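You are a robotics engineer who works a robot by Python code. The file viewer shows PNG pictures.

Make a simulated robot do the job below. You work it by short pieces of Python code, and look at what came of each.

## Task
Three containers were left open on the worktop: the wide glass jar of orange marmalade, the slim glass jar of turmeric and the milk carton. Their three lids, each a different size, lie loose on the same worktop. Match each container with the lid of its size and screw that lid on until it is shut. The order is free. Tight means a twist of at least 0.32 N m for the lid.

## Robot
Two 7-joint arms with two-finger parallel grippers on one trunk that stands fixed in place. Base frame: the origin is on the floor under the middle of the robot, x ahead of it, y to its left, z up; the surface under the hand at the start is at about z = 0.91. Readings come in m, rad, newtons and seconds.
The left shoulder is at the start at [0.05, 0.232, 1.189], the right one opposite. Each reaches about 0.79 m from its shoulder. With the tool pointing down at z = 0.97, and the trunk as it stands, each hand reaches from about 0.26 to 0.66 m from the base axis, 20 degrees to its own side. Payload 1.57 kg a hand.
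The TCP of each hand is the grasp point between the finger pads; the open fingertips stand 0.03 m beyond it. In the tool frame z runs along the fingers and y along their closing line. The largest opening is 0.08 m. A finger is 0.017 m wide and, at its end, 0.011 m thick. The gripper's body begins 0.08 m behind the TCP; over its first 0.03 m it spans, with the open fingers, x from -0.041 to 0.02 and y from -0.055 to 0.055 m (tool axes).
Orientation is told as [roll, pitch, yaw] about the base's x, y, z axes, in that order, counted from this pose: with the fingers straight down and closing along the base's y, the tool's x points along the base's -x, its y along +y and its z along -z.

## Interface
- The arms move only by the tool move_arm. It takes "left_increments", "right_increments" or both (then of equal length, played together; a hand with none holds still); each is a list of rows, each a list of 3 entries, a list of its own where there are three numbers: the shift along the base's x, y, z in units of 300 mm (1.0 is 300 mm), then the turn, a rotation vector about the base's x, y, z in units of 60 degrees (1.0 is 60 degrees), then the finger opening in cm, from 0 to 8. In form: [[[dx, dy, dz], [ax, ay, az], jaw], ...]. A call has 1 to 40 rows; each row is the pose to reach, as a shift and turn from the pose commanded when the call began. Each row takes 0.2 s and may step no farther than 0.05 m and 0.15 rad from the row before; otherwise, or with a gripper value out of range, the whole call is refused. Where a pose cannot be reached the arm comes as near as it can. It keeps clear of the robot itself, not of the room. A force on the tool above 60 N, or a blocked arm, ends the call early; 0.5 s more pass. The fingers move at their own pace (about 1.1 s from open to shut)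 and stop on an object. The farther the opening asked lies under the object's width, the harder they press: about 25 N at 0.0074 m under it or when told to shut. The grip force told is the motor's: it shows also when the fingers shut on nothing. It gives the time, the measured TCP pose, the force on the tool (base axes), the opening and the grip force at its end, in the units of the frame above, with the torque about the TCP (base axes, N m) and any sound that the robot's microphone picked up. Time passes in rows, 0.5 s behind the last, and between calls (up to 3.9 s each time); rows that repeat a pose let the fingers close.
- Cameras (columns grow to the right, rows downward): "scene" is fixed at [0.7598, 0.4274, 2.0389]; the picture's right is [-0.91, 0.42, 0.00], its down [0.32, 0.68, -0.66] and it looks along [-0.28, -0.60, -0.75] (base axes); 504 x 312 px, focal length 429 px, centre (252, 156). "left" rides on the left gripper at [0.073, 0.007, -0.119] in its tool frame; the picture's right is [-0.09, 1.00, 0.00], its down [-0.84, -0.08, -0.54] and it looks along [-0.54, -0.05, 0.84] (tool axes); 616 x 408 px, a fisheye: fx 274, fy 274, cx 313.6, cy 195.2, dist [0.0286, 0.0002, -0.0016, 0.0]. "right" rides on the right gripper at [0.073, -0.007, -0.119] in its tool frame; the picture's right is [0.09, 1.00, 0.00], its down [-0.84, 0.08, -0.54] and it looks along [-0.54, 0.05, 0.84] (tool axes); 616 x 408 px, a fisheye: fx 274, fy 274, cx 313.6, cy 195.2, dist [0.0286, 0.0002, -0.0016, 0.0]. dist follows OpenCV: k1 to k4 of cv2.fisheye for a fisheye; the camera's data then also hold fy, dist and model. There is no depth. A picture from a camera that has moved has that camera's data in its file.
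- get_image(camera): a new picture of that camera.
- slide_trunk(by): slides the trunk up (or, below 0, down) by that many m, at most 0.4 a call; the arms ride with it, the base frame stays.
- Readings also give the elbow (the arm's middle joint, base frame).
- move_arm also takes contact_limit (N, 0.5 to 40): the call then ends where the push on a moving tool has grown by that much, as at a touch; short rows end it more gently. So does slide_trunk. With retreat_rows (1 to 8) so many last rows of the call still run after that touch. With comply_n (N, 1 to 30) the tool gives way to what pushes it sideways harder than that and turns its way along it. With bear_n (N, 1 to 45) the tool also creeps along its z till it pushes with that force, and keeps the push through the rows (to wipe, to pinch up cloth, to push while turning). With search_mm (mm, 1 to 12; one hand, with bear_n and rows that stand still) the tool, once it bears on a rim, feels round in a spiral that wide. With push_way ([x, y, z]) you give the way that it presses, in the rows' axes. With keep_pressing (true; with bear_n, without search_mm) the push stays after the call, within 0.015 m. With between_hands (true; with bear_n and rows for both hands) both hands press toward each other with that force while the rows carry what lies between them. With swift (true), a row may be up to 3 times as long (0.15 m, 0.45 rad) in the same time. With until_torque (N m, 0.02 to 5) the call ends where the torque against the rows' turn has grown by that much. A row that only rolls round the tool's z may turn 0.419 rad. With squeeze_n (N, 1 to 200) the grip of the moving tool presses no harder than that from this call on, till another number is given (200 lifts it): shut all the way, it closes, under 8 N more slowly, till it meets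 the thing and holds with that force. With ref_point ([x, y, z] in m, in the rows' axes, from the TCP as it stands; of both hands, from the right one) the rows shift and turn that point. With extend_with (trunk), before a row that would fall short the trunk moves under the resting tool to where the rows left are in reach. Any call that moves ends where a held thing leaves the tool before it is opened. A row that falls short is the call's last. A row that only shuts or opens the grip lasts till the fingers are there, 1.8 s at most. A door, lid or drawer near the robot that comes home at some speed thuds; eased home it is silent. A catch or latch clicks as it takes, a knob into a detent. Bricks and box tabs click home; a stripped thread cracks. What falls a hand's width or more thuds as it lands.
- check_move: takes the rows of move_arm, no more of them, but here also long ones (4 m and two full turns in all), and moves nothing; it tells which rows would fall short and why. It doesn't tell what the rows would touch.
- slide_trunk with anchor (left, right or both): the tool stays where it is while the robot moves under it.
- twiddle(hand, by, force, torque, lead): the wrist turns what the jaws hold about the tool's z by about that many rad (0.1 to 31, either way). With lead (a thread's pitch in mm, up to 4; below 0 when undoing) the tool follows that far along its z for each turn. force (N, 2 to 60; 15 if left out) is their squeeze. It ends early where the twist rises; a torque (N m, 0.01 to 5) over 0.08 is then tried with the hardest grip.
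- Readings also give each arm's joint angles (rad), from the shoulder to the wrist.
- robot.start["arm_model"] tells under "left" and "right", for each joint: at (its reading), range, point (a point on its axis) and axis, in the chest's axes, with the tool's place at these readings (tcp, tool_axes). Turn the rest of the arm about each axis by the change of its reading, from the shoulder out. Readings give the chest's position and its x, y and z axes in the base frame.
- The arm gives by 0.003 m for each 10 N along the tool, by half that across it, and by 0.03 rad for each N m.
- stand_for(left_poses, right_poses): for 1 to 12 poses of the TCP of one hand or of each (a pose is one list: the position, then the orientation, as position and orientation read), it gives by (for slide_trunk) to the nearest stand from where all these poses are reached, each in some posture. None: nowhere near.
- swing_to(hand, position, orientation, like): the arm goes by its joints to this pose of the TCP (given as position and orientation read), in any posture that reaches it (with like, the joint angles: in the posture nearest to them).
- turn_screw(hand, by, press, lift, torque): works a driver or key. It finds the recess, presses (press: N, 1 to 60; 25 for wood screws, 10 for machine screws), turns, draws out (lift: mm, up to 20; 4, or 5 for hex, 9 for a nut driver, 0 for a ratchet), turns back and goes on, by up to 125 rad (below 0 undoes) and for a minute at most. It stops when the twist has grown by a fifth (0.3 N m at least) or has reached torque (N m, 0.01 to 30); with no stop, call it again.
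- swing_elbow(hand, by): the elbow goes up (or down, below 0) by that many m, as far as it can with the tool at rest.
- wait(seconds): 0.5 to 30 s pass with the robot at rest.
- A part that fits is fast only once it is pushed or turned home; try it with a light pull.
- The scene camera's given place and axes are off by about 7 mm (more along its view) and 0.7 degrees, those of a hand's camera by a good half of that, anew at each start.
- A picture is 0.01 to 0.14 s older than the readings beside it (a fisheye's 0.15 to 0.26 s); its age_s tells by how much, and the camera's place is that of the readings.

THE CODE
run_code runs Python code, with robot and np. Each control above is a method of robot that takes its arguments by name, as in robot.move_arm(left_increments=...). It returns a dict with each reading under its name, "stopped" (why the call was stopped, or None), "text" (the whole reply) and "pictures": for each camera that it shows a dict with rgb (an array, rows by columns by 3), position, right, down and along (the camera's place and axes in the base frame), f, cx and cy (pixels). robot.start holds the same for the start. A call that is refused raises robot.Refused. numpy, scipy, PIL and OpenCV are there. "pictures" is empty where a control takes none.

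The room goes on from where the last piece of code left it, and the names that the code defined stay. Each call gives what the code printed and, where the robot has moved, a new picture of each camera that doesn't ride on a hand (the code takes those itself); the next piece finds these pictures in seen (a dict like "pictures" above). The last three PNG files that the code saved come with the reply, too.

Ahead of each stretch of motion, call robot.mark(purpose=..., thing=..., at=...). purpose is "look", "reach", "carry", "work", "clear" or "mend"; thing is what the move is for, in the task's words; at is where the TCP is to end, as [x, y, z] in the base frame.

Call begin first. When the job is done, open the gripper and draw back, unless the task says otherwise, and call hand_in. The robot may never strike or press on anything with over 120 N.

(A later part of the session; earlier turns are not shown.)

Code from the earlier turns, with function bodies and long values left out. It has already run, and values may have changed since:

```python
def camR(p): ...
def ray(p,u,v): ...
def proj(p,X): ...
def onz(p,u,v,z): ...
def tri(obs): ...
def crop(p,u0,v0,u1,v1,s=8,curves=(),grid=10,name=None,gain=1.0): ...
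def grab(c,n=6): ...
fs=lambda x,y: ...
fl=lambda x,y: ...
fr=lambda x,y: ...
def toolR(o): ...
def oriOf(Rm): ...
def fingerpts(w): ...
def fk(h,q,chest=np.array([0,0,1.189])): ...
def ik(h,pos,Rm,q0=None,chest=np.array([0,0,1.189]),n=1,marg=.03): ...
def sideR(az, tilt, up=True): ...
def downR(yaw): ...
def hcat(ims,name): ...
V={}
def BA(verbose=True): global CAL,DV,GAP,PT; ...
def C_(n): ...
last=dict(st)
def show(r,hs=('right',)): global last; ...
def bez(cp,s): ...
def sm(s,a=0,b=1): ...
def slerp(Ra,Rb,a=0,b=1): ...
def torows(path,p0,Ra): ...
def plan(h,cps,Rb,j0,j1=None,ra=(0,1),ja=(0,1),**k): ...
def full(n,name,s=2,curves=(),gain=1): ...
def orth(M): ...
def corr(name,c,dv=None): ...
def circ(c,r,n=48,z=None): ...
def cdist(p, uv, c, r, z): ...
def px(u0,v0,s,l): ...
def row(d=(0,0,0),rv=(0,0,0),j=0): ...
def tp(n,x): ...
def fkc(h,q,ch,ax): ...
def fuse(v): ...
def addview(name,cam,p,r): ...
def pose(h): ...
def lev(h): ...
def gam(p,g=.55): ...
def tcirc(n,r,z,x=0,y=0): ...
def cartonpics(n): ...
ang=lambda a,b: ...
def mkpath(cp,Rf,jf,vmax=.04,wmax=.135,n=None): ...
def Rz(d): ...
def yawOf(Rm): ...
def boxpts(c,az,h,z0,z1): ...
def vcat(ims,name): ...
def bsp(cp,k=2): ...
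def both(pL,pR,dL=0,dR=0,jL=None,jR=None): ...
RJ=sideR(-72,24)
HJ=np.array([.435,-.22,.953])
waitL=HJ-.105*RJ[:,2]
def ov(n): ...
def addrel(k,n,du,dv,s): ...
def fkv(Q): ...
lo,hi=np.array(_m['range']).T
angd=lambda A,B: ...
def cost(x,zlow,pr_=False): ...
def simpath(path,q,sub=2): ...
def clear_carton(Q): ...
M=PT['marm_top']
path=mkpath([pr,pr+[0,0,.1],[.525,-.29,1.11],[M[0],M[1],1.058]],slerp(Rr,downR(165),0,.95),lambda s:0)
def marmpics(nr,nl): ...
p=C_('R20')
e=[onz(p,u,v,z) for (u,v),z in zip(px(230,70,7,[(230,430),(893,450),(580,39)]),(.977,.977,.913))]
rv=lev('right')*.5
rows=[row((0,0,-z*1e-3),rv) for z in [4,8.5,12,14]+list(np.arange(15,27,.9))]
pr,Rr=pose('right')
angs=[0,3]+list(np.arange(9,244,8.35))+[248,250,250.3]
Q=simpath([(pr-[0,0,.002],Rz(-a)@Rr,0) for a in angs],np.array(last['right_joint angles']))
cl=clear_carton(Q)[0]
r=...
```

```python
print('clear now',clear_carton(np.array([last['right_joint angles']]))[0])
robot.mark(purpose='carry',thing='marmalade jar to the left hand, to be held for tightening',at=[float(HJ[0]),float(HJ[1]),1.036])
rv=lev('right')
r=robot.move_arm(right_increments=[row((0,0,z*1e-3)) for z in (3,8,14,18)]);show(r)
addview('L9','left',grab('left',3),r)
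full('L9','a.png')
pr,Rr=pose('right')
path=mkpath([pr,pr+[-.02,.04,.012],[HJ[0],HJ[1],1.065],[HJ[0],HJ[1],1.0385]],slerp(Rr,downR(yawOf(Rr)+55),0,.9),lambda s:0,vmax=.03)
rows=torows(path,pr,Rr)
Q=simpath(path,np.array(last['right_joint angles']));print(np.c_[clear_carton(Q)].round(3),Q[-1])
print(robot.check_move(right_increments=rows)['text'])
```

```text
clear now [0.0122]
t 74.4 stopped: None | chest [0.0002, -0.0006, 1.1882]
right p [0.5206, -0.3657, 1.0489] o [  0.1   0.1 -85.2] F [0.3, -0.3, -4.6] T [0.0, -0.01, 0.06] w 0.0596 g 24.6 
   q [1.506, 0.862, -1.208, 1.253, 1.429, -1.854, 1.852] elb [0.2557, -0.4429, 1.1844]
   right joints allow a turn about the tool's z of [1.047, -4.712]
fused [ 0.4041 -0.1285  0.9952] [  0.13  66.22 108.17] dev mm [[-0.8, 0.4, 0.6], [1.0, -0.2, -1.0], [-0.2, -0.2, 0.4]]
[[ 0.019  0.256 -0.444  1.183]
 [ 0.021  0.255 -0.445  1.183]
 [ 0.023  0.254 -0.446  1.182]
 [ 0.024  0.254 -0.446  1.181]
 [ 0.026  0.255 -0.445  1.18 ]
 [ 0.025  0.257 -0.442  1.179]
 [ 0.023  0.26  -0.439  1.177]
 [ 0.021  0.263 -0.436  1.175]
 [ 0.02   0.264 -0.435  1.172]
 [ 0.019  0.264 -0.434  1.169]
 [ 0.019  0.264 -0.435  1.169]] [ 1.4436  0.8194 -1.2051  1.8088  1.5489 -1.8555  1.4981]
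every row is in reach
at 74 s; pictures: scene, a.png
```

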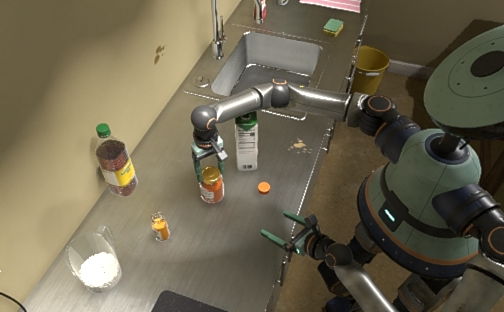

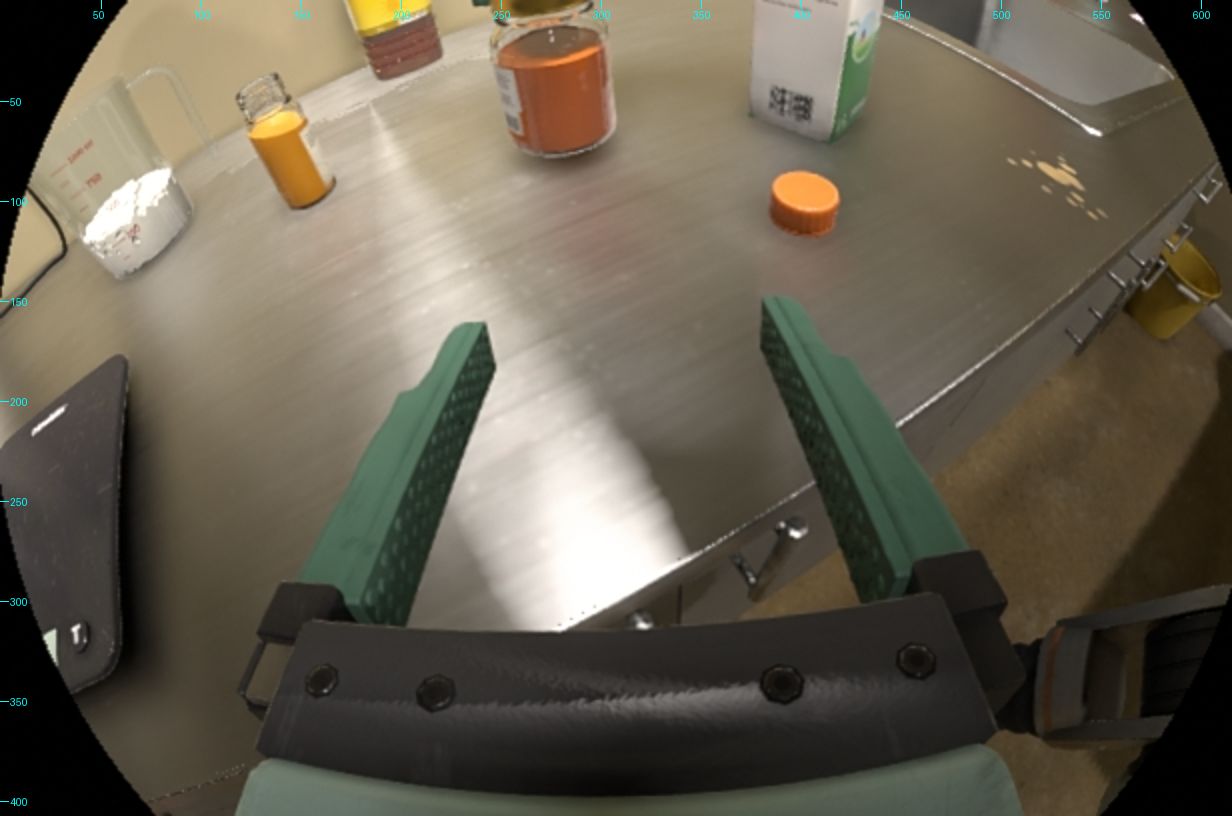

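```python
r=robot.swing_elbow(hand='right',by=.08);show(r)
pr,Rr=pose('right')
path=mkpath([pr,pr+[-.02,.04,.008],[HJ[0],HJ[1],1.06],[HJ[0],HJ[1],1.039]],slerp(Rr,downR(yawOf(Rr)+60),0,.9),lambda s:0,vmax=.03)
rows=torows(path,pr,Rr)
Q=simpath(path,np.array(last['right_joint angles']));cl=clear_carton(Q)[0];print(cl.round(3),Q[-1])
c=robot.check_move(right_increments=rows);print(c['text'])
if 'every row' in c['text'] and cl.min()>.02:
    r=robot.move_arm(right_increments=rows);show(r)
    addview('L10','left',grab('left',3),r);addview('R23','right',grab('right',3),r)
    pr,_=pose('right')
    full('L10','a.png',curves=[(proj(C_('L10'),circ(pr,.0365,z=z+pr[2]-1.0355)),'blue') for z in(.915,.974)]);full('R23','b.png')
```

```text
t 75.9 stopped: None | chest [0.0001, -0.0004, 1.1881]
right p [0.5208, -0.3662, 1.0484] o [  0.1   0.1 -85.2] F [-0.2, -0.5, -5.0] T [0.03, 0.01, -0.03] w 0.0596 g 24.6 
   q [1.97, 0.852, -1.997, 1.251, 1.855, -1.541, 1.829] elb [0.2446, -0.4396, 1.2625]
[0.072 0.074 0.08  0.083 0.085 0.088 0.09  0.091 0.091 0.089 0.088] [ 1.9835  0.8249 -1.9065  1.8085  1.8337 -1.4835  1.3664]
every row is in reach
t 78.3 stopped: None | chest [0.0001, -0.0004, 1.1881]
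right p [0.4338, -0.2182, 1.0397] o [  0.2  -0.1 -25.6] F [0.6, 0.2, -4.8] T [-0.02, 0.0, 0.01] w 0.0596 g 24.2 
   q [2.002, 0.824, -1.925, 1.815, 1.845, -1.471, 1.374] elb [0.2462, -0.4376, 1.2726]
   right joints allow a turn about the tool's z of [1.745, -4.363]
fused [ 0.4038 -0.1284  0.9947] [  0.27  66.2  108.29] dev mm [[-0.5, 0.5, 0.8], [0.6, -0.3, -1.3], [-0.1, -0.2, 0.5]]
fused [ 0.4339 -0.2189  1.0394] [  0.22  -0.03 -25.64] dev mm [[-0.1, 0.7, 0.3], [-0.1, -0.5, -0.2], [0.2, -0.2, -0.1]]
at 78 s; pictures: scene, a.png, b.png
```

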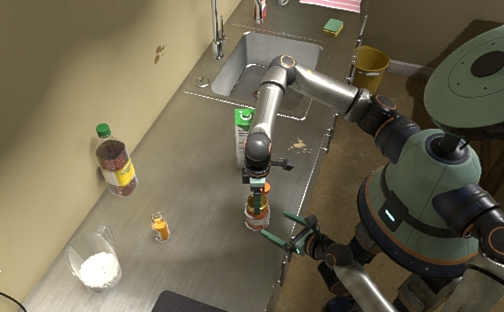

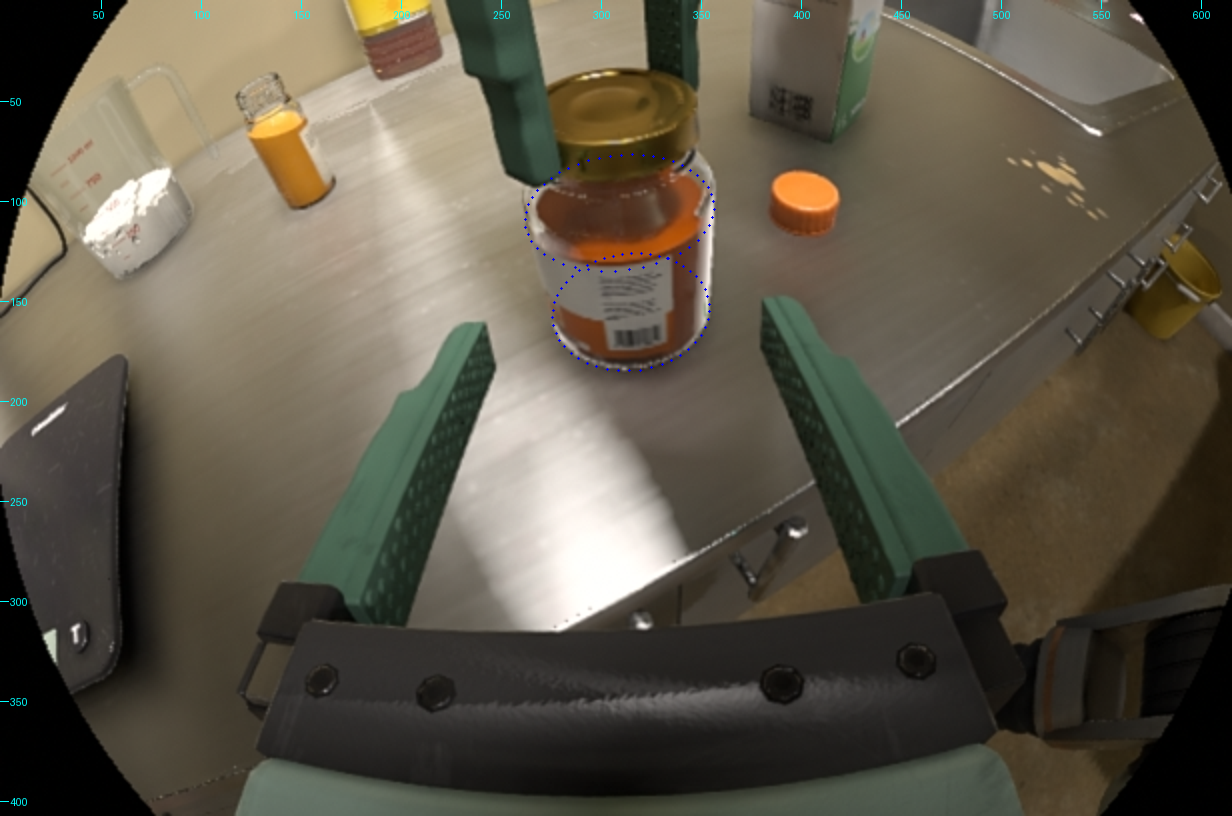

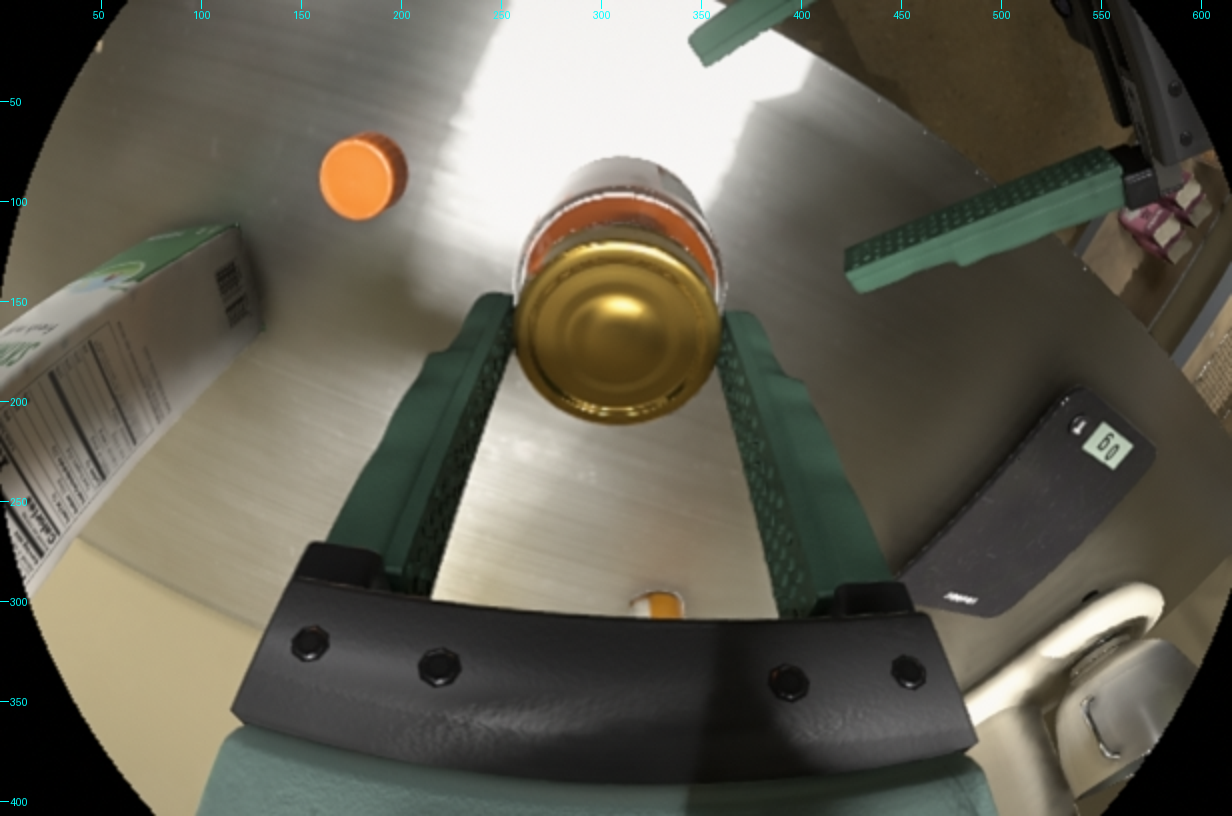

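```python
tgt=np.array([pr[0]-.0005,pr[1],.953])
rowsL,pathL=plan('left',[tgt],RJ,8,vmax=.028)
n=len(rowsL);rv=lev('right')*.5
rowsR=[row((0,0,-.0053*k),rv*k) for k in np.minimum(1,np.arange(1,n+1)/(n-2))]
c=robot.check_move(left_increments=rowsL+[rowsL[-1]]*9,right_increments=rowsR+[row((0,0,-.0053),(0,0,-8*i)) for i in range(1,10)]);print(n,c['text'])
if 'every row' in c['text']:
    robot.mark(purpose='reach',thing='marmalade jar, to hold it with the left hand',at=[float(x) for x in tgt])
    r=robot.move_arm(left_increments=rowsL,right_increments=rowsR);show(r,('right','left'))
    pl,Rl_=pose('left');pr,_=pose('right');off=(pr-pl)[:2]@Rl_[:2,1];print('offset',off)
    if r['stopped'] is None and abs(off)<.003:
        d=Rl_[:,1]*off*.6
        r=robot.move_arm(left_increments=[row(d,j=7.7),row(d,j=0)] if abs(off)>.001 else [row(j=0)],squeeze_n=25);show(r,('right','left'))
    addview('L11','left',grab('left',3),r);addview('R24','right',grab('right',3),r)
    full('L11','a.png');full('R24','b.png')
```

```text
7 every row is in reach
t 80.0 stopped: None | chest [-0.0002, -0.0007, 1.1904]
right p [0.4358, -0.219, 1.0366] o [  0.2  -0.1 -25.7] F [-0.6, 0.5, -2.7] T [-0.01, 0.04, -0.01] w 0.0596 g 25.1 
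   q [1.991, 0.824, -1.929, 1.815, 1.836, -1.463, 1.375] elb [0.2495, -0.4376, 1.2705]
left p [0.435, -0.2189, 0.9527] o [  0.1  66.1 108.1] F [1.3, 0.7, -0.1] T [-0.01, 0.02, -0.02] w 0.0799 g 0.1 
   q [1.093, 0.101, -1.522, 1.518, -2.407, 0.415, 0.394] elb [0.3128, 0.2417, 1.0514]
   left joints allow a turn about the tool's z of [4.189, -1.571]
   right joints allow a turn about the tool's z of [1.745, -4.363]
offset -0.00012687547766893664
t 81.3 stopped: None | chest [-0.0002, -0.0007, 1.1904]
right p [0.4357, -0.2191, 1.0366] o [  0.2  -0.1 -25.7] F [-0.3, 0.6, -1.1] T [-0.01, 0.01, 0.03] w 0.0596 g 24.6 
   q [1.991, 0.824, -1.929, 1.813, 1.836, -1.464, 1.375] elb [0.2495, -0.4376, 1.2705]
left p [0.4353, -0.2188, 0.9527] o [  0.1  66.1 108.1] F [0.5, -0.1, -0.2] T [0.0, 0.0, -0.02] w 0.0693 g 24.8 
   q [1.093, 0.101, -1.522, 1.518, -2.405, 0.415, 0.394] elb [0.3128, 0.2417, 1.0514]
   left_mean force [0.21, -0.13, 0.33]
   right_mean force [-0.26, 0.77, -1.28]
   left joints allow a turn about the tool's z of [4.189, -1.571]
fused [ 0.4346 -0.219   0.9532] [  0.09  66.18 108.08] dev mm [[0.7, 0.2, -0.5], [-0.2, -0.9, 1.0], [-0.4, 0.7, -0.5]]
fused [ 0.435 -0.22   1.036] [  0.14   0.01 -25.76] dev mm [[0.7, 0.9, 0.6], [-0.6, -0.7, 0.4], [-0.1, -0.2, -1.0]]
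at 81 s; pictures: scene, a.png, b.png
```

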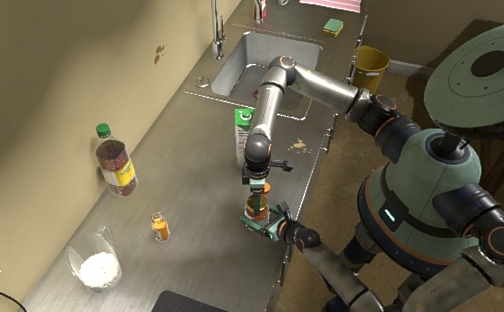

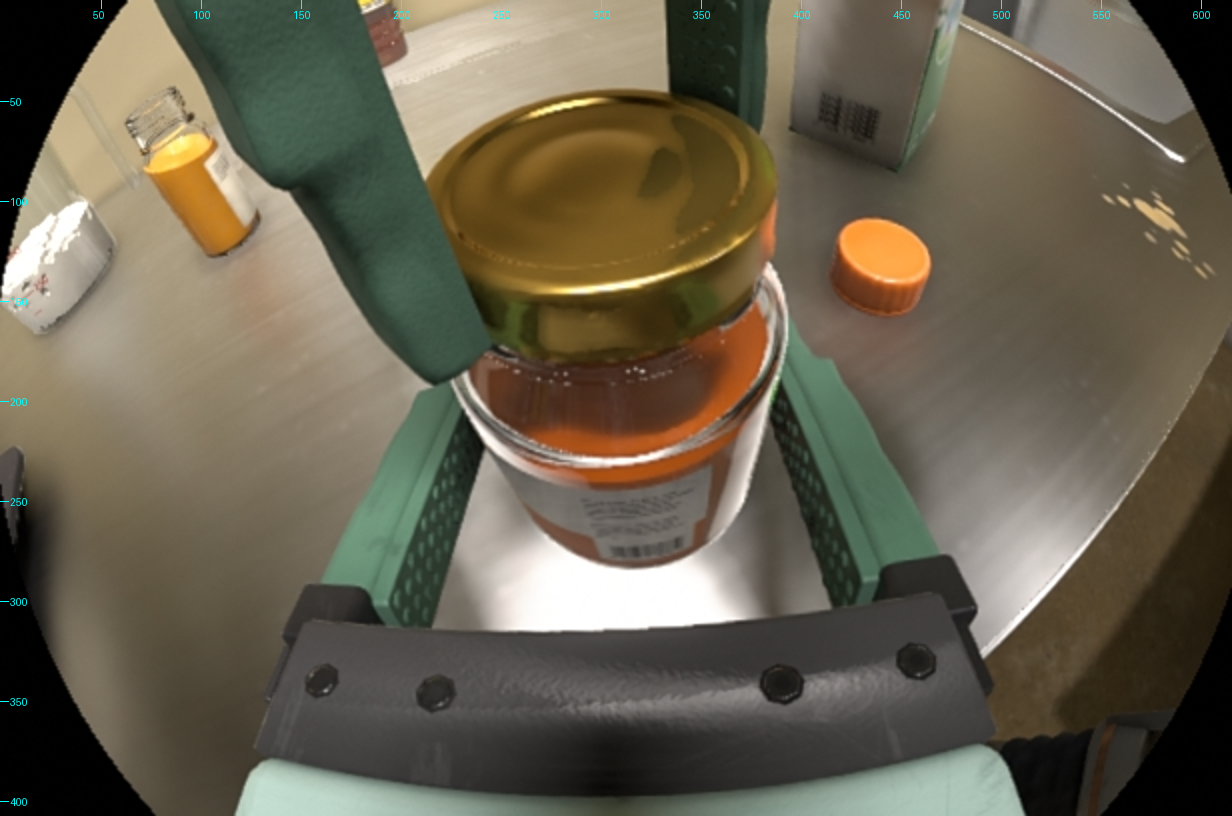

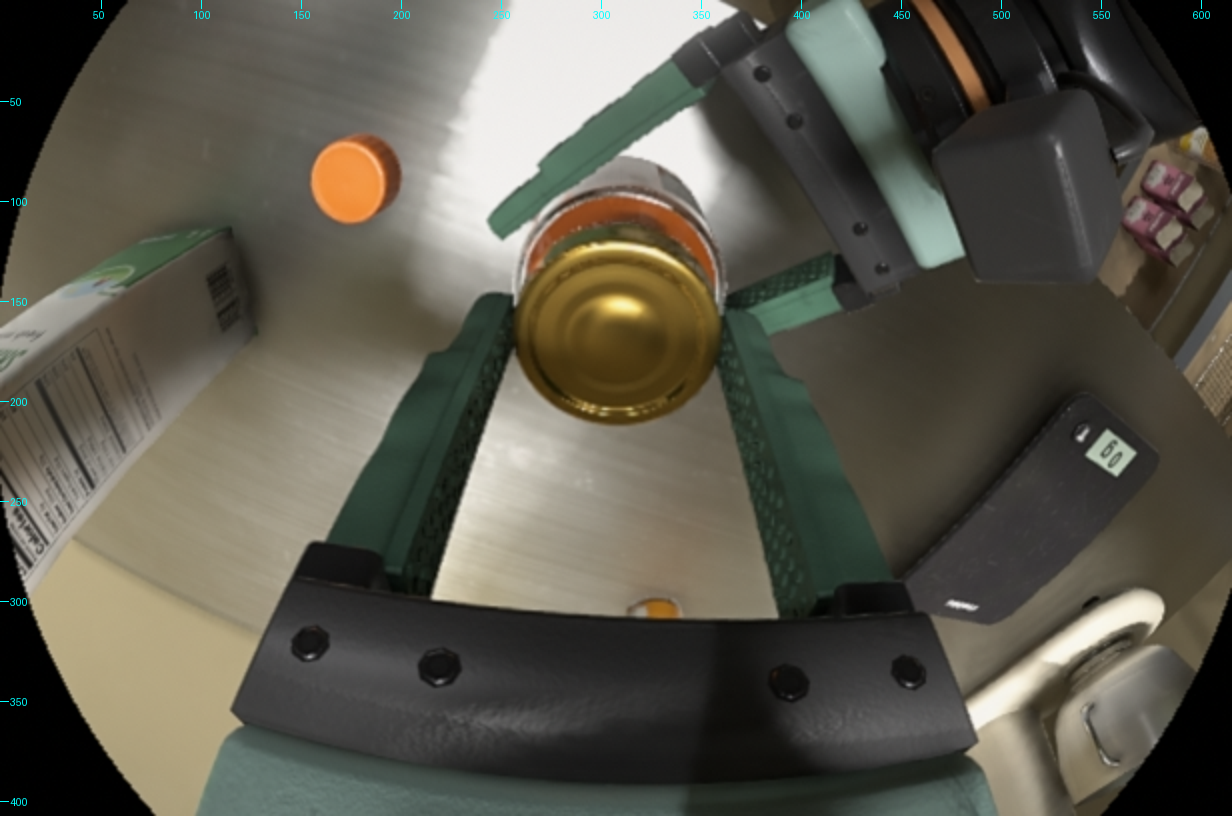

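```python
robot.mark(purpose='work',thing='tighten the gold lid on the marmalade jar',at=[float(x) for x in pose('right')[0]])
rows=[row((0,0,-.0005-a/360*.004),rv=(0,0,-a)) for a in np.arange(3,76,3)]
r=robot.move_arm(right_increments=rows,until_torque=.45);show(r,('right','left'))
addview('L12','left',grab('left',3),r);addview('R25','right',grab('right',3),r)
hcat([crop(V[n]['p'],200,30,410,300,3,grid=50) for n in('L11','L12')],'a.png');full('R25','b.png')
```

```text
t 84.5 stopped: stopped in row 9 (right hand): the torque grew by the amount asked; the commanded pose is now the measured one | chest [-0.0001, -0.0007, 1.1904]
right p [0.4355, -0.2191, 1.0362] o [  0.1   0.  -49.3] F [1.3, 0.8, -2.4] T [0.03, -0.05, -0.12] w 0.0596 g 24.9 
   q [1.997, 0.82, -1.936, 1.813, 1.84, -1.461, 1.785] elb [0.247, -0.4322, 1.2709]
left p [0.4353, -0.219, 0.9526] o [  0.2  66.5 107.6] F [0.5, -0.1, 0.3] T [0.03, -0.05, 0.09] w 0.0693 g 24.8 
   q [1.1, 0.103, -1.532, 1.513, -2.388, 0.398, 0.382] elb [0.3144, 0.2398, 1.0576]
   right joints allow a turn about the tool's z of [1.222, -4.712]
   stopped in row 9 (right hand) the torque grew by the amount asked; the commanded pose is now the measured one
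fused [ 0.435  -0.2191  0.9529] [  0.02  66.48 107.51] dev mm [[0.3, 0.1, -0.3], [-0.5, -0.6, 0.7], [0.3, 0.4, -0.4]]
fused [ 0.4346 -0.2193  1.0359] [  0.02   0.05 -49.33] dev mm [[0.9, 0.2, 0.3], [-0.3, -0.7, 0.7], [-0.5, 0.5, -1.0]]
at 84 s; pictures: scene, a.png, b.png
```

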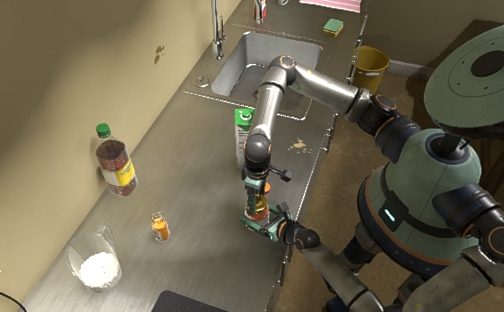

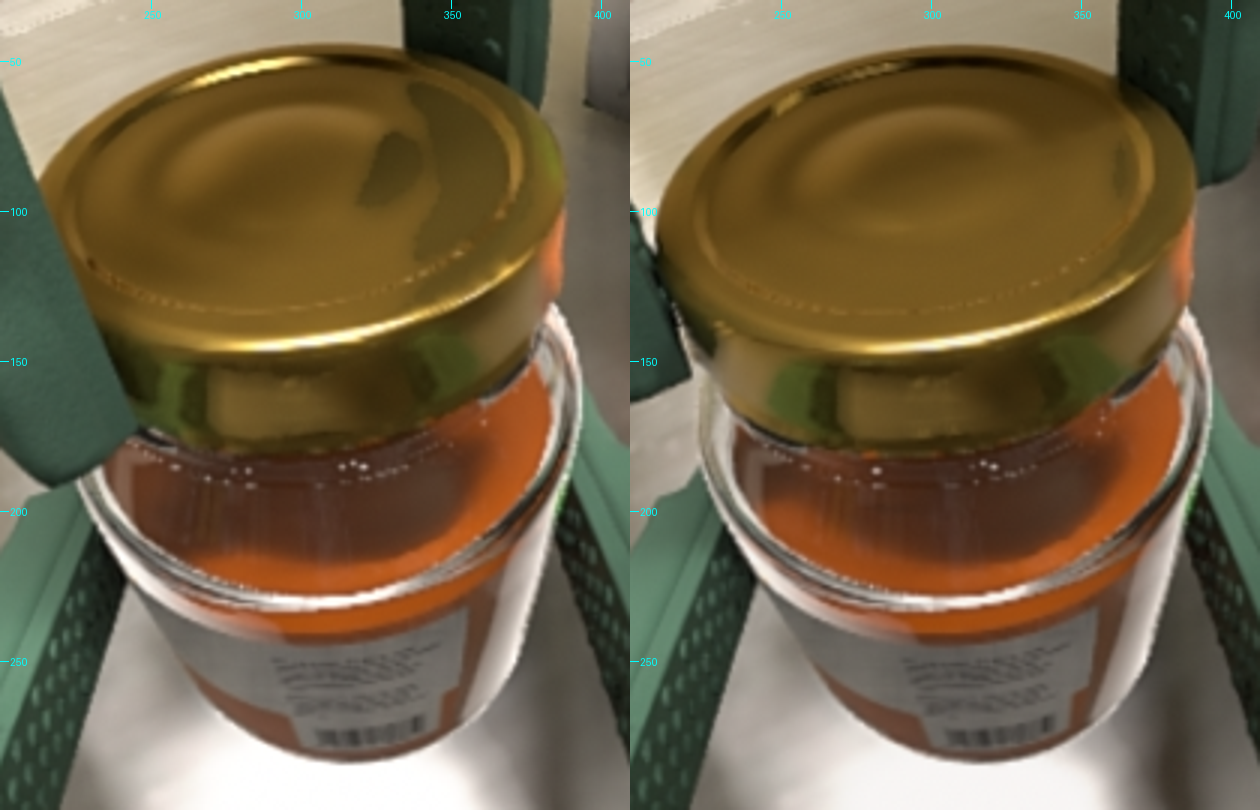

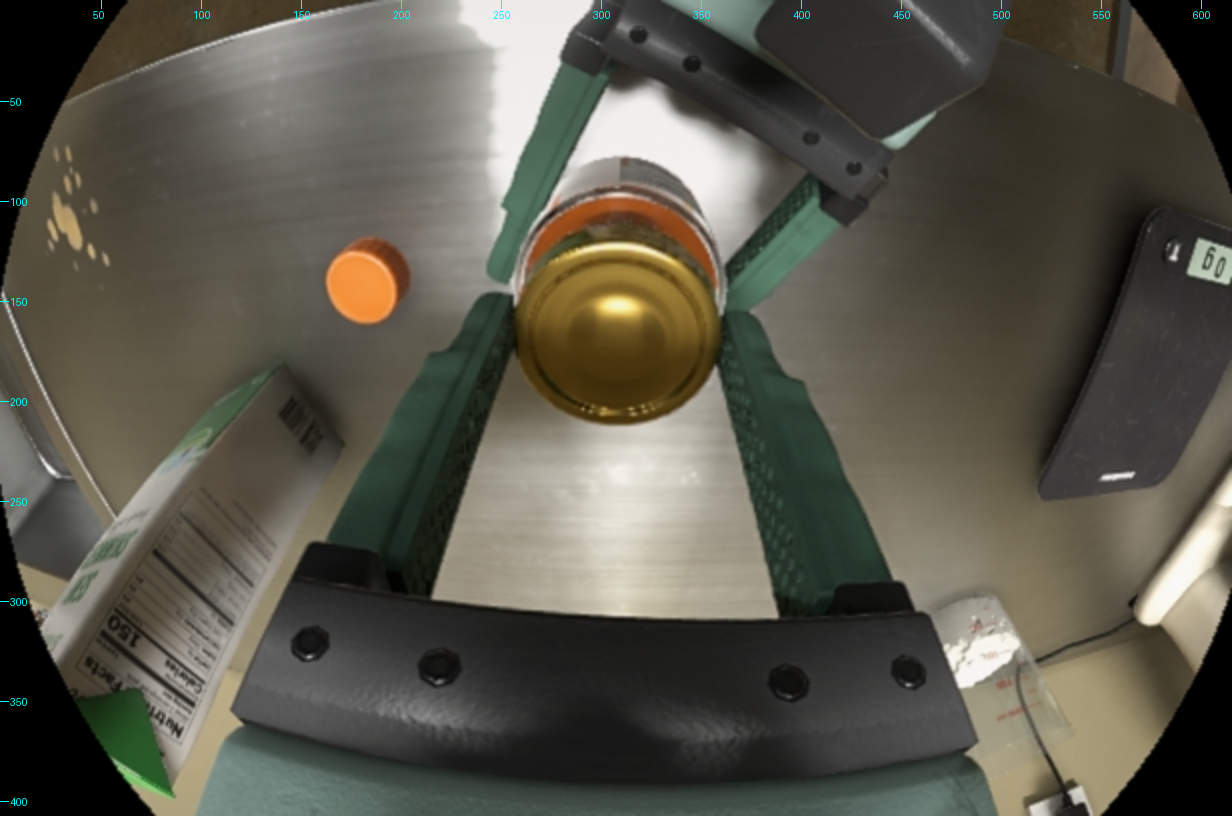

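```python
rows=[row((0,0,-.0005),rv=(0,0,-a)) for a in(1.5,2.8,3.2)]
r=robot.move_arm(right_increments=rows);show(r,('right','left'))
crop(V['L12']['p'],50,30,145,140,9,ov('L12'),grid=5,name='a.png')
```

```text
t 85.2 stopped: None | chest [-0.0001, -0.0008, 1.1904]
right p [0.4333, -0.2189, 1.0352] o [ -0.1  -0.1 -51.2] F [0.1, 0.3, -4.0] T [0.01, -0.03, 0.5] w 0.0596 g 24.8 
   q [1.998, 0.82, -1.936, 1.817, 1.84, -1.463, 1.822] elb [0.2479, -0.4376, 1.2708]
left p [0.4327, -0.2189, 0.9517] o [  0.5  66.6 107. ] F [1.0, -0.4, -0.4] T [-0.12, 0.06, -0.51] w 0.0693 g 25.3 
   q [1.121, 0.105, -1.555, 1.508, -2.346, 0.37, 0.363] elb [0.3177, 0.2417, 1.0635]
   right joints allow a turn about the tool's z of [1.222, -4.887]
at 85 s; pictures: scene, a.png
```

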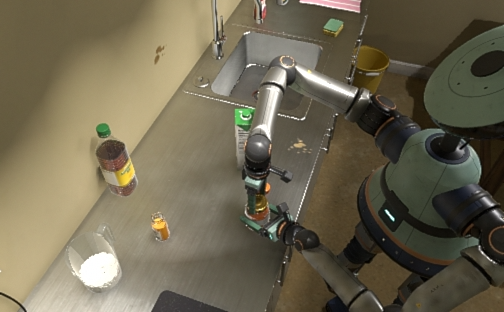

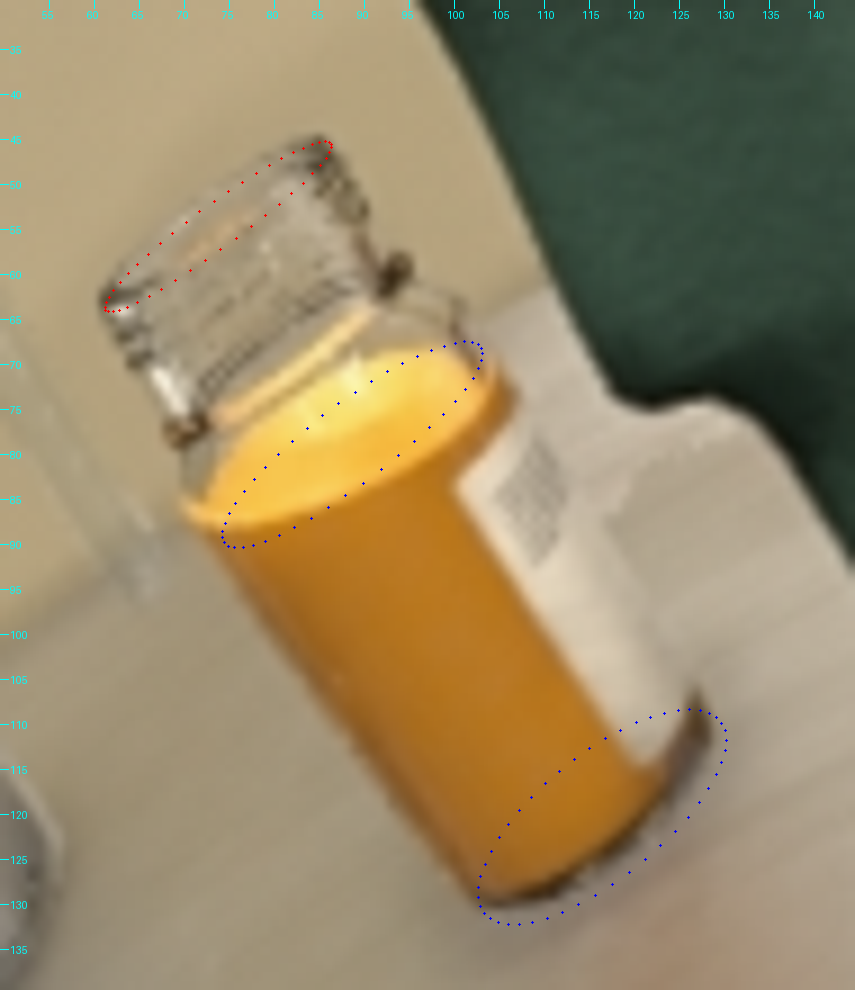

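```python
robot.mark(purpose='clear',thing='marmalade jar, left hand lets go',at=[float(x) for x in waitL])
r=robot.move_arm(left_increments=[row(j=8)]);show(r,('right','left'))
pl,Rl0=pose('left');pr,Rr=pose('right');fz=r['right_mean force'][2]
pathL=mkpath([pl,waitL],slerp(Rl0,RJ),lambda s:8,vmax=.03)
zend=1.0352+(pr[2]-1.0352)*0+fz*.0003
M1=np.array([.522,-.369])
pathR=mkpath([pr,pr+[.003,-.01,.03],[M1[0]-.005,M1[1]+.01,1.07],[M1[0],M1[1],zend+.004]],slerp(Rr,downR(yawOf(Rr)-39),.1,.9),lambda s:0,vmax=.03)
pathR=pathR[:-1]+[(np.r_[M1,zend+d],pathR[-1][1],0) for d in(.0015,-.0005)]
rowsL,rowsR,pL,pR=both(pathL,pathR,0,1)
c=robot.check_move(left_increments=rowsL,right_increments=rowsR);print(c['text'],clear_carton(simpath(pathR,np.array(r['right_joint angles'])))[0].min())
if r['left_grip_width']>.078 and 'every row' in c['text']:
    robot.mark(purpose='carry',thing='marmalade jar back to its place',at=[float(M1[0]),float(M1[1]),1.035])
    r=robot.move_arm(left_increments=rowsL,right_increments=rowsR);show(r,('right','left'))
    addview('L13','left',grab('left',3),r);full('L13','a.png')
```

```text
t 85.8 stopped: None | chest [-0.0001, -0.0008, 1.1904]
right p [0.4337, -0.2192, 1.0351] o [ -0.1   0.1 -52.3] F [-0.1, 0.7, -3.2] T [0.0, 0.0, -0.01] w 0.0596 g 24.6 
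   q [1.998, 0.819, -1.937, 1.815, 1.84, -1.463, 1.84] elb [0.2479, -0.4376, 1.2708]
left p [0.4345, -0.219, 0.9521] o [  0.6  66.6 107.9] F [-0.1, 0.5, -0.3] T [0.0, -0.02, 0.01] w 0.08 g 0.0 
   q [1.101, 0.105, -1.536, 1.511, -2.381, 0.391, 0.38] elb [0.3139, 0.2448, 1.0573]
   left_mean force [0.28, 0.09, 0.0]
   right_mean force [0.02, 0.11, -2.93]
   left joints allow a turn about the tool's z of [4.189, -1.571]
every row is in reach 0.06569524702981339
t 88.5 stopped: None | chest [-0.0003, -0.0007, 1.1905]
right p [0.5243, -0.3687, 1.0357] o [  0.1   0.1 -91.3] F [0.0, 0.1, 0.8] T [-0.09, 0.16, -0.02] w 0.0596 g 24.9 
   q [1.925, 0.857, -1.977, 1.237, 1.833, -1.522, 1.92] elb [0.2477, -0.4435, 1.2558]
left p [0.4041, -0.1298, 0.9949] o [ -0.3  66.1 107.8] F [-0.1, -0.2, 0.6] T [0.01, -0.02, -0.01] w 0.08 g 0.1 
   q [1.115, 0.426, -1.463, 1.937, -2.396, 0.525, 0.449] elb [0.2982, 0.3359, 1.0703]
   left joints allow a turn about the tool's z of [4.189, -2.967]
   right joints allow a turn about the tool's z of [1.047, -4.887]
fused [ 0.4044 -0.1292  0.996 ] [ -0.1   66.18 108.02] dev mm [[-0.3, -0.6, -1.1], [-0.4, -0.4, 0.5], [0.7, 1.0, 0.6]]
at 89 s; pictures: scene, a.png
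```

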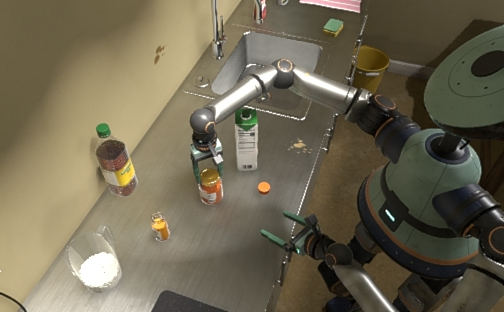

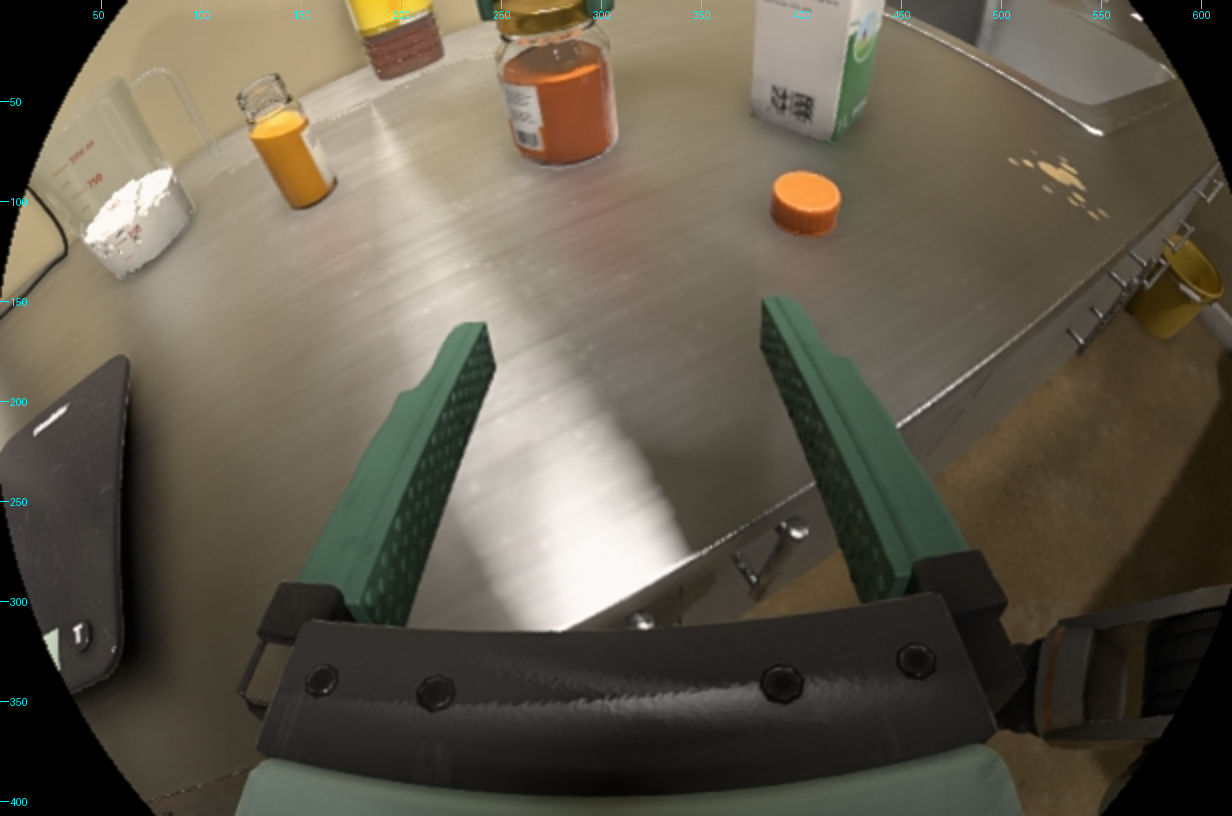

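```python
def handpts(w):
    o=[]
    for s in(-1,1):
        for z in np.linspace(-.08,.03,12):
            for x in(-.009,.009):
                for y in(w/2,w/2+(.012 if z>0 else .018)): o.append([x,s*y,z])
    for z in(-.08,-.095,-.11,-.125):
        for x in np.linspace(-.041,.02,6):
            for y in np.linspace(-.055,.055,9): o.append([x,y,z])
    for z in np.linspace(-.13,-.24,7):
        for a in np.linspace(0,6.28,14): o.append([.04*np.cos(a),.04*np.sin(a),z])
    for x in(.06,.08,.1):
        for y in(-.023,.009):
            for z in(-.108,-.13,-.155): o.append([x,y,z])
    return np.array(o)
def dcyl(X,c,r,z1): return np.hypot(np.maximum(np.linalg.norm(X[:,:2]-c[:2],axis=1)-r,0),np.maximum(X[:,2]-z1,0)).min()
def report(path,q,turm=None,left=None,pr_=True):
    Q=simpath(path,q);_,_,J=fkv(Q);out=[]
    for i,((p_,R_,j),jj) in enumerate(zip(path,J)):
        X=p_+handpts(max(j,3.8)/100)@R_.T
        l=(X-[.3635,-.4464,1.028])@Rz(22).T;dc=np.linalg.norm(np.maximum(np.abs(l)-[.034,.034,.119],0),axis=1).min()
        F=jj[3]+np.linspace(0,1,15)[:,None]*(jj[5]-jj[3]);l=(F-[.3635,-.4464,1.028])@Rz(22).T;df=np.linalg.norm(np.maximum(np.abs(l)-[.034,.034,.119],0),axis=1).min()-.04
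        dl=1
        if left is not None:
            a=left[min(i,len(left)-1)];Y=a[0]+handpts(max(a[2],4.2)/100)@a[1].T;dl=np.linalg.norm(X[:,None]-Y[None],axis=2).min()
        out.append([dc,df,dcyl(X,np.array([.524,-.369]),.037,1.017),dcyl(X,turm,.022,1.012) if turm is not None else 1,dl,X[:,2].min()-.91])
    out=np.array(out)
    if pr_: print('n',len(path),'min carton/forearm/marm/turm/left/table',out.min(0).round(3),'at',out.argmin(0),'\n  q',Q[-1].round(2),'limit margin',np.minimum(Q-lo,hi-Q).min(0).round(2),'elb',J[-1,3].round(3))
    return Q[-1]
T=PT['turm_top'].copy();TG=np.array([T[0]+.001,T[1],.957]);RT=sideR(-10,48,up=False)
pr,Rr=pose('right');q=np.array(last['right_joint angles'])
preT=TG-.075*RT[:,2]
path1=mkpath([pr,pr+[0,0,.07],preT-.06*RT[:,2],preT],slerp(Rr,RT,.13,.95),lambda s:7.8)
q=report(path1[3:],q,T)
path2=mkpath([preT,TG],lambda s:RT,lambda s:7);q=report(path2,q,T)
RT2=sideR(22,48,up=False);HT=np.array([HJ[0],HJ[1],TG[2]])
LW=[(waitL,RJ,8)]
path3=mkpath([TG,TG+[-.01,.01,.05],HT+[.06,0,.06],HT],slerp(RT,RT2,.4,.95),lambda s:0,vmax=.03);q3=report(path3,q,None,LW)
print(robot.check_move(right_increments=torows(path1+path2[-1:]+path3,pr,Rr))['text'])
```

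```text
n 13 min carton/forearm/marm/turm/left/table [0.09  0.043 0.009 0.023 1.    0.074] at [ 0 12  4 12  0 12] 
  q [ 1.83  0.68 -2.07  1.36  1.17 -0.84  1.11] limit margin [0.97 1.08 0.5  1.11 1.13 0.5  1.25] elb [ 0.284 -0.404  1.241]
n 5 min carton/forearm/marm/turm/left/table [0.159 0.026 0.042 0.013 1.    0.019] at [0 4 1 3 0 4] 
  q [ 1.64  0.52 -2.05  0.98  1.28 -0.69  0.93] limit margin [1.16 0.92 0.5  0.94 1.59 1.19 1.91] elb [ 0.315 -0.362  1.198]
n 13 min carton/forearm/marm/turm/left/table [0.091 0.028 0.037 1.    0.026 0.019] at [10  0  4  0 12 12] 
  q [ 1.89  1.21 -2.25  2.32  0.69 -0.75  1.13] limit margin [1.03 0.93 0.32 0.2  1.6  1.12 1.69] elb [ 0.167 -0.502  1.215]
every row is in reach
at 89 s; pictures: scene
```

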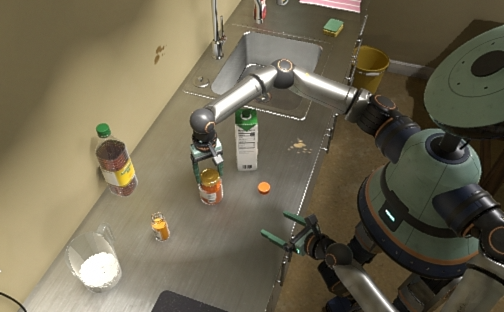

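```python
TG=np.array([T[0]+.001,T[1],.961]);RT=sideR(-9,51,up=False);preT=TG-.07*RT[:,2]
path1=mkpath([pr,pr+[0,0,.11],preT-.065*RT[:,2],preT],slerp(Rr,RT,.1,.95),lambda s:7.8)
q=report(path1[3:],np.array(last['right_joint angles']),T)
report(mkpath([preT,TG],lambda s:RT,lambda s:7),q,T)
c=robot.check_move(right_increments=torows(path1+[(TG,RT,7.8)],pr,Rr));print(c['text'])
if 'every row' in c['text']:
    robot.mark(purpose='clear',thing='marmalade jar',at=[float(pr[0]),float(pr[1]),1.08])
    r=robot.move_arm(right_increments=[row(j=7.8)]);show(r)
    if r['right_grip_width']>.074:
        robot.mark(purpose='reach',thing='turmeric jar',at=[float(x) for x in TG])
        r=robot.move_arm(right_increments=torows(path1,pr,Rr));show(r)
        addview('L14','left',grab('left',3),r);addview('R26','right',grab('right',3),r)
        full('L14','a.png');crop(V['R26']['p'],230,90,390,250,6,ov('R26'),name='b.png')
```

```text
n 13 min carton/forearm/marm/turm/left/table [0.089 0.044 0.025 0.02  1.    0.076] at [ 0 12  5 12  0 12] 
  q [ 1.81  0.66 -2.02  1.28  1.29 -0.87  0.96] limit margin [0.95 1.06 0.54 1.18 1.11 0.45 1.27] elb [ 0.289 -0.399  1.238]
n 5 min carton/forearm/marm/turm/left/table [0.163 0.027 0.039 0.013 1.    0.022] at [0 4 4 4 0 4] 
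  q [ 1.63  0.5  -1.99  0.92  1.38 -0.74  0.79] limit margin [1.18 0.91 0.54 0.89 1.49 1.16 2.06] elb [ 0.317 -0.359  1.197]
every row is in reach
t 90.0 stopped: None | chest [-0.0003, -0.0007, 1.1904]
right p [0.5243, -0.3686, 1.0359] o [  0.1   0.1 -91.2] F [0.5, -0.5, 0.2] T [0.03, 0.01, 0.0] w 0.0776 g 0.2 
   q [1.925, 0.857, -1.976, 1.236, 1.833, -1.524, 1.92] elb [0.2477, -0.4435, 1.2558]
   left_mean force [-0.19, 0.15, 0.13]
   right_mean force [-0.04, -0.24, -0.81]
   right joints allow a turn about the tool's z of [1.047, -4.887]
t 93.5 stopped: None | chest [-0.0003, -0.0007, 1.1901]
right p [0.667, -0.2917, 1.0138] o [ -0.1 -39.   -8.8] F [0.5, -0.9, -0.1] T [0.04, -0.04, -0.03] w 0.0776 g 0.1 
   q [1.794, 0.668, -2.0, 1.285, 1.265, -0.88, 0.963] elb [0.2862, -0.3997, 1.2354]
   right joints allow a turn about the tool's z of [2.094, -4.014]
fused [ 0.4046 -0.1291  0.996 ] [ -0.2   66.15 107.98] dev mm [[-0.5, -0.7, -1.2], [-0.1, -0.3, 0.6], [0.6, 1.0, 0.6]]
fused [ 0.6669 -0.2919  1.0137] [ -0.19 -38.96  -8.72] dev mm [[0.1, 0.2, 0.1], [-0.5, -0.3, 0.7], [0.4, 0.1, -0.7]]
at 94 s; pictures: scene, a.png, b.png
```

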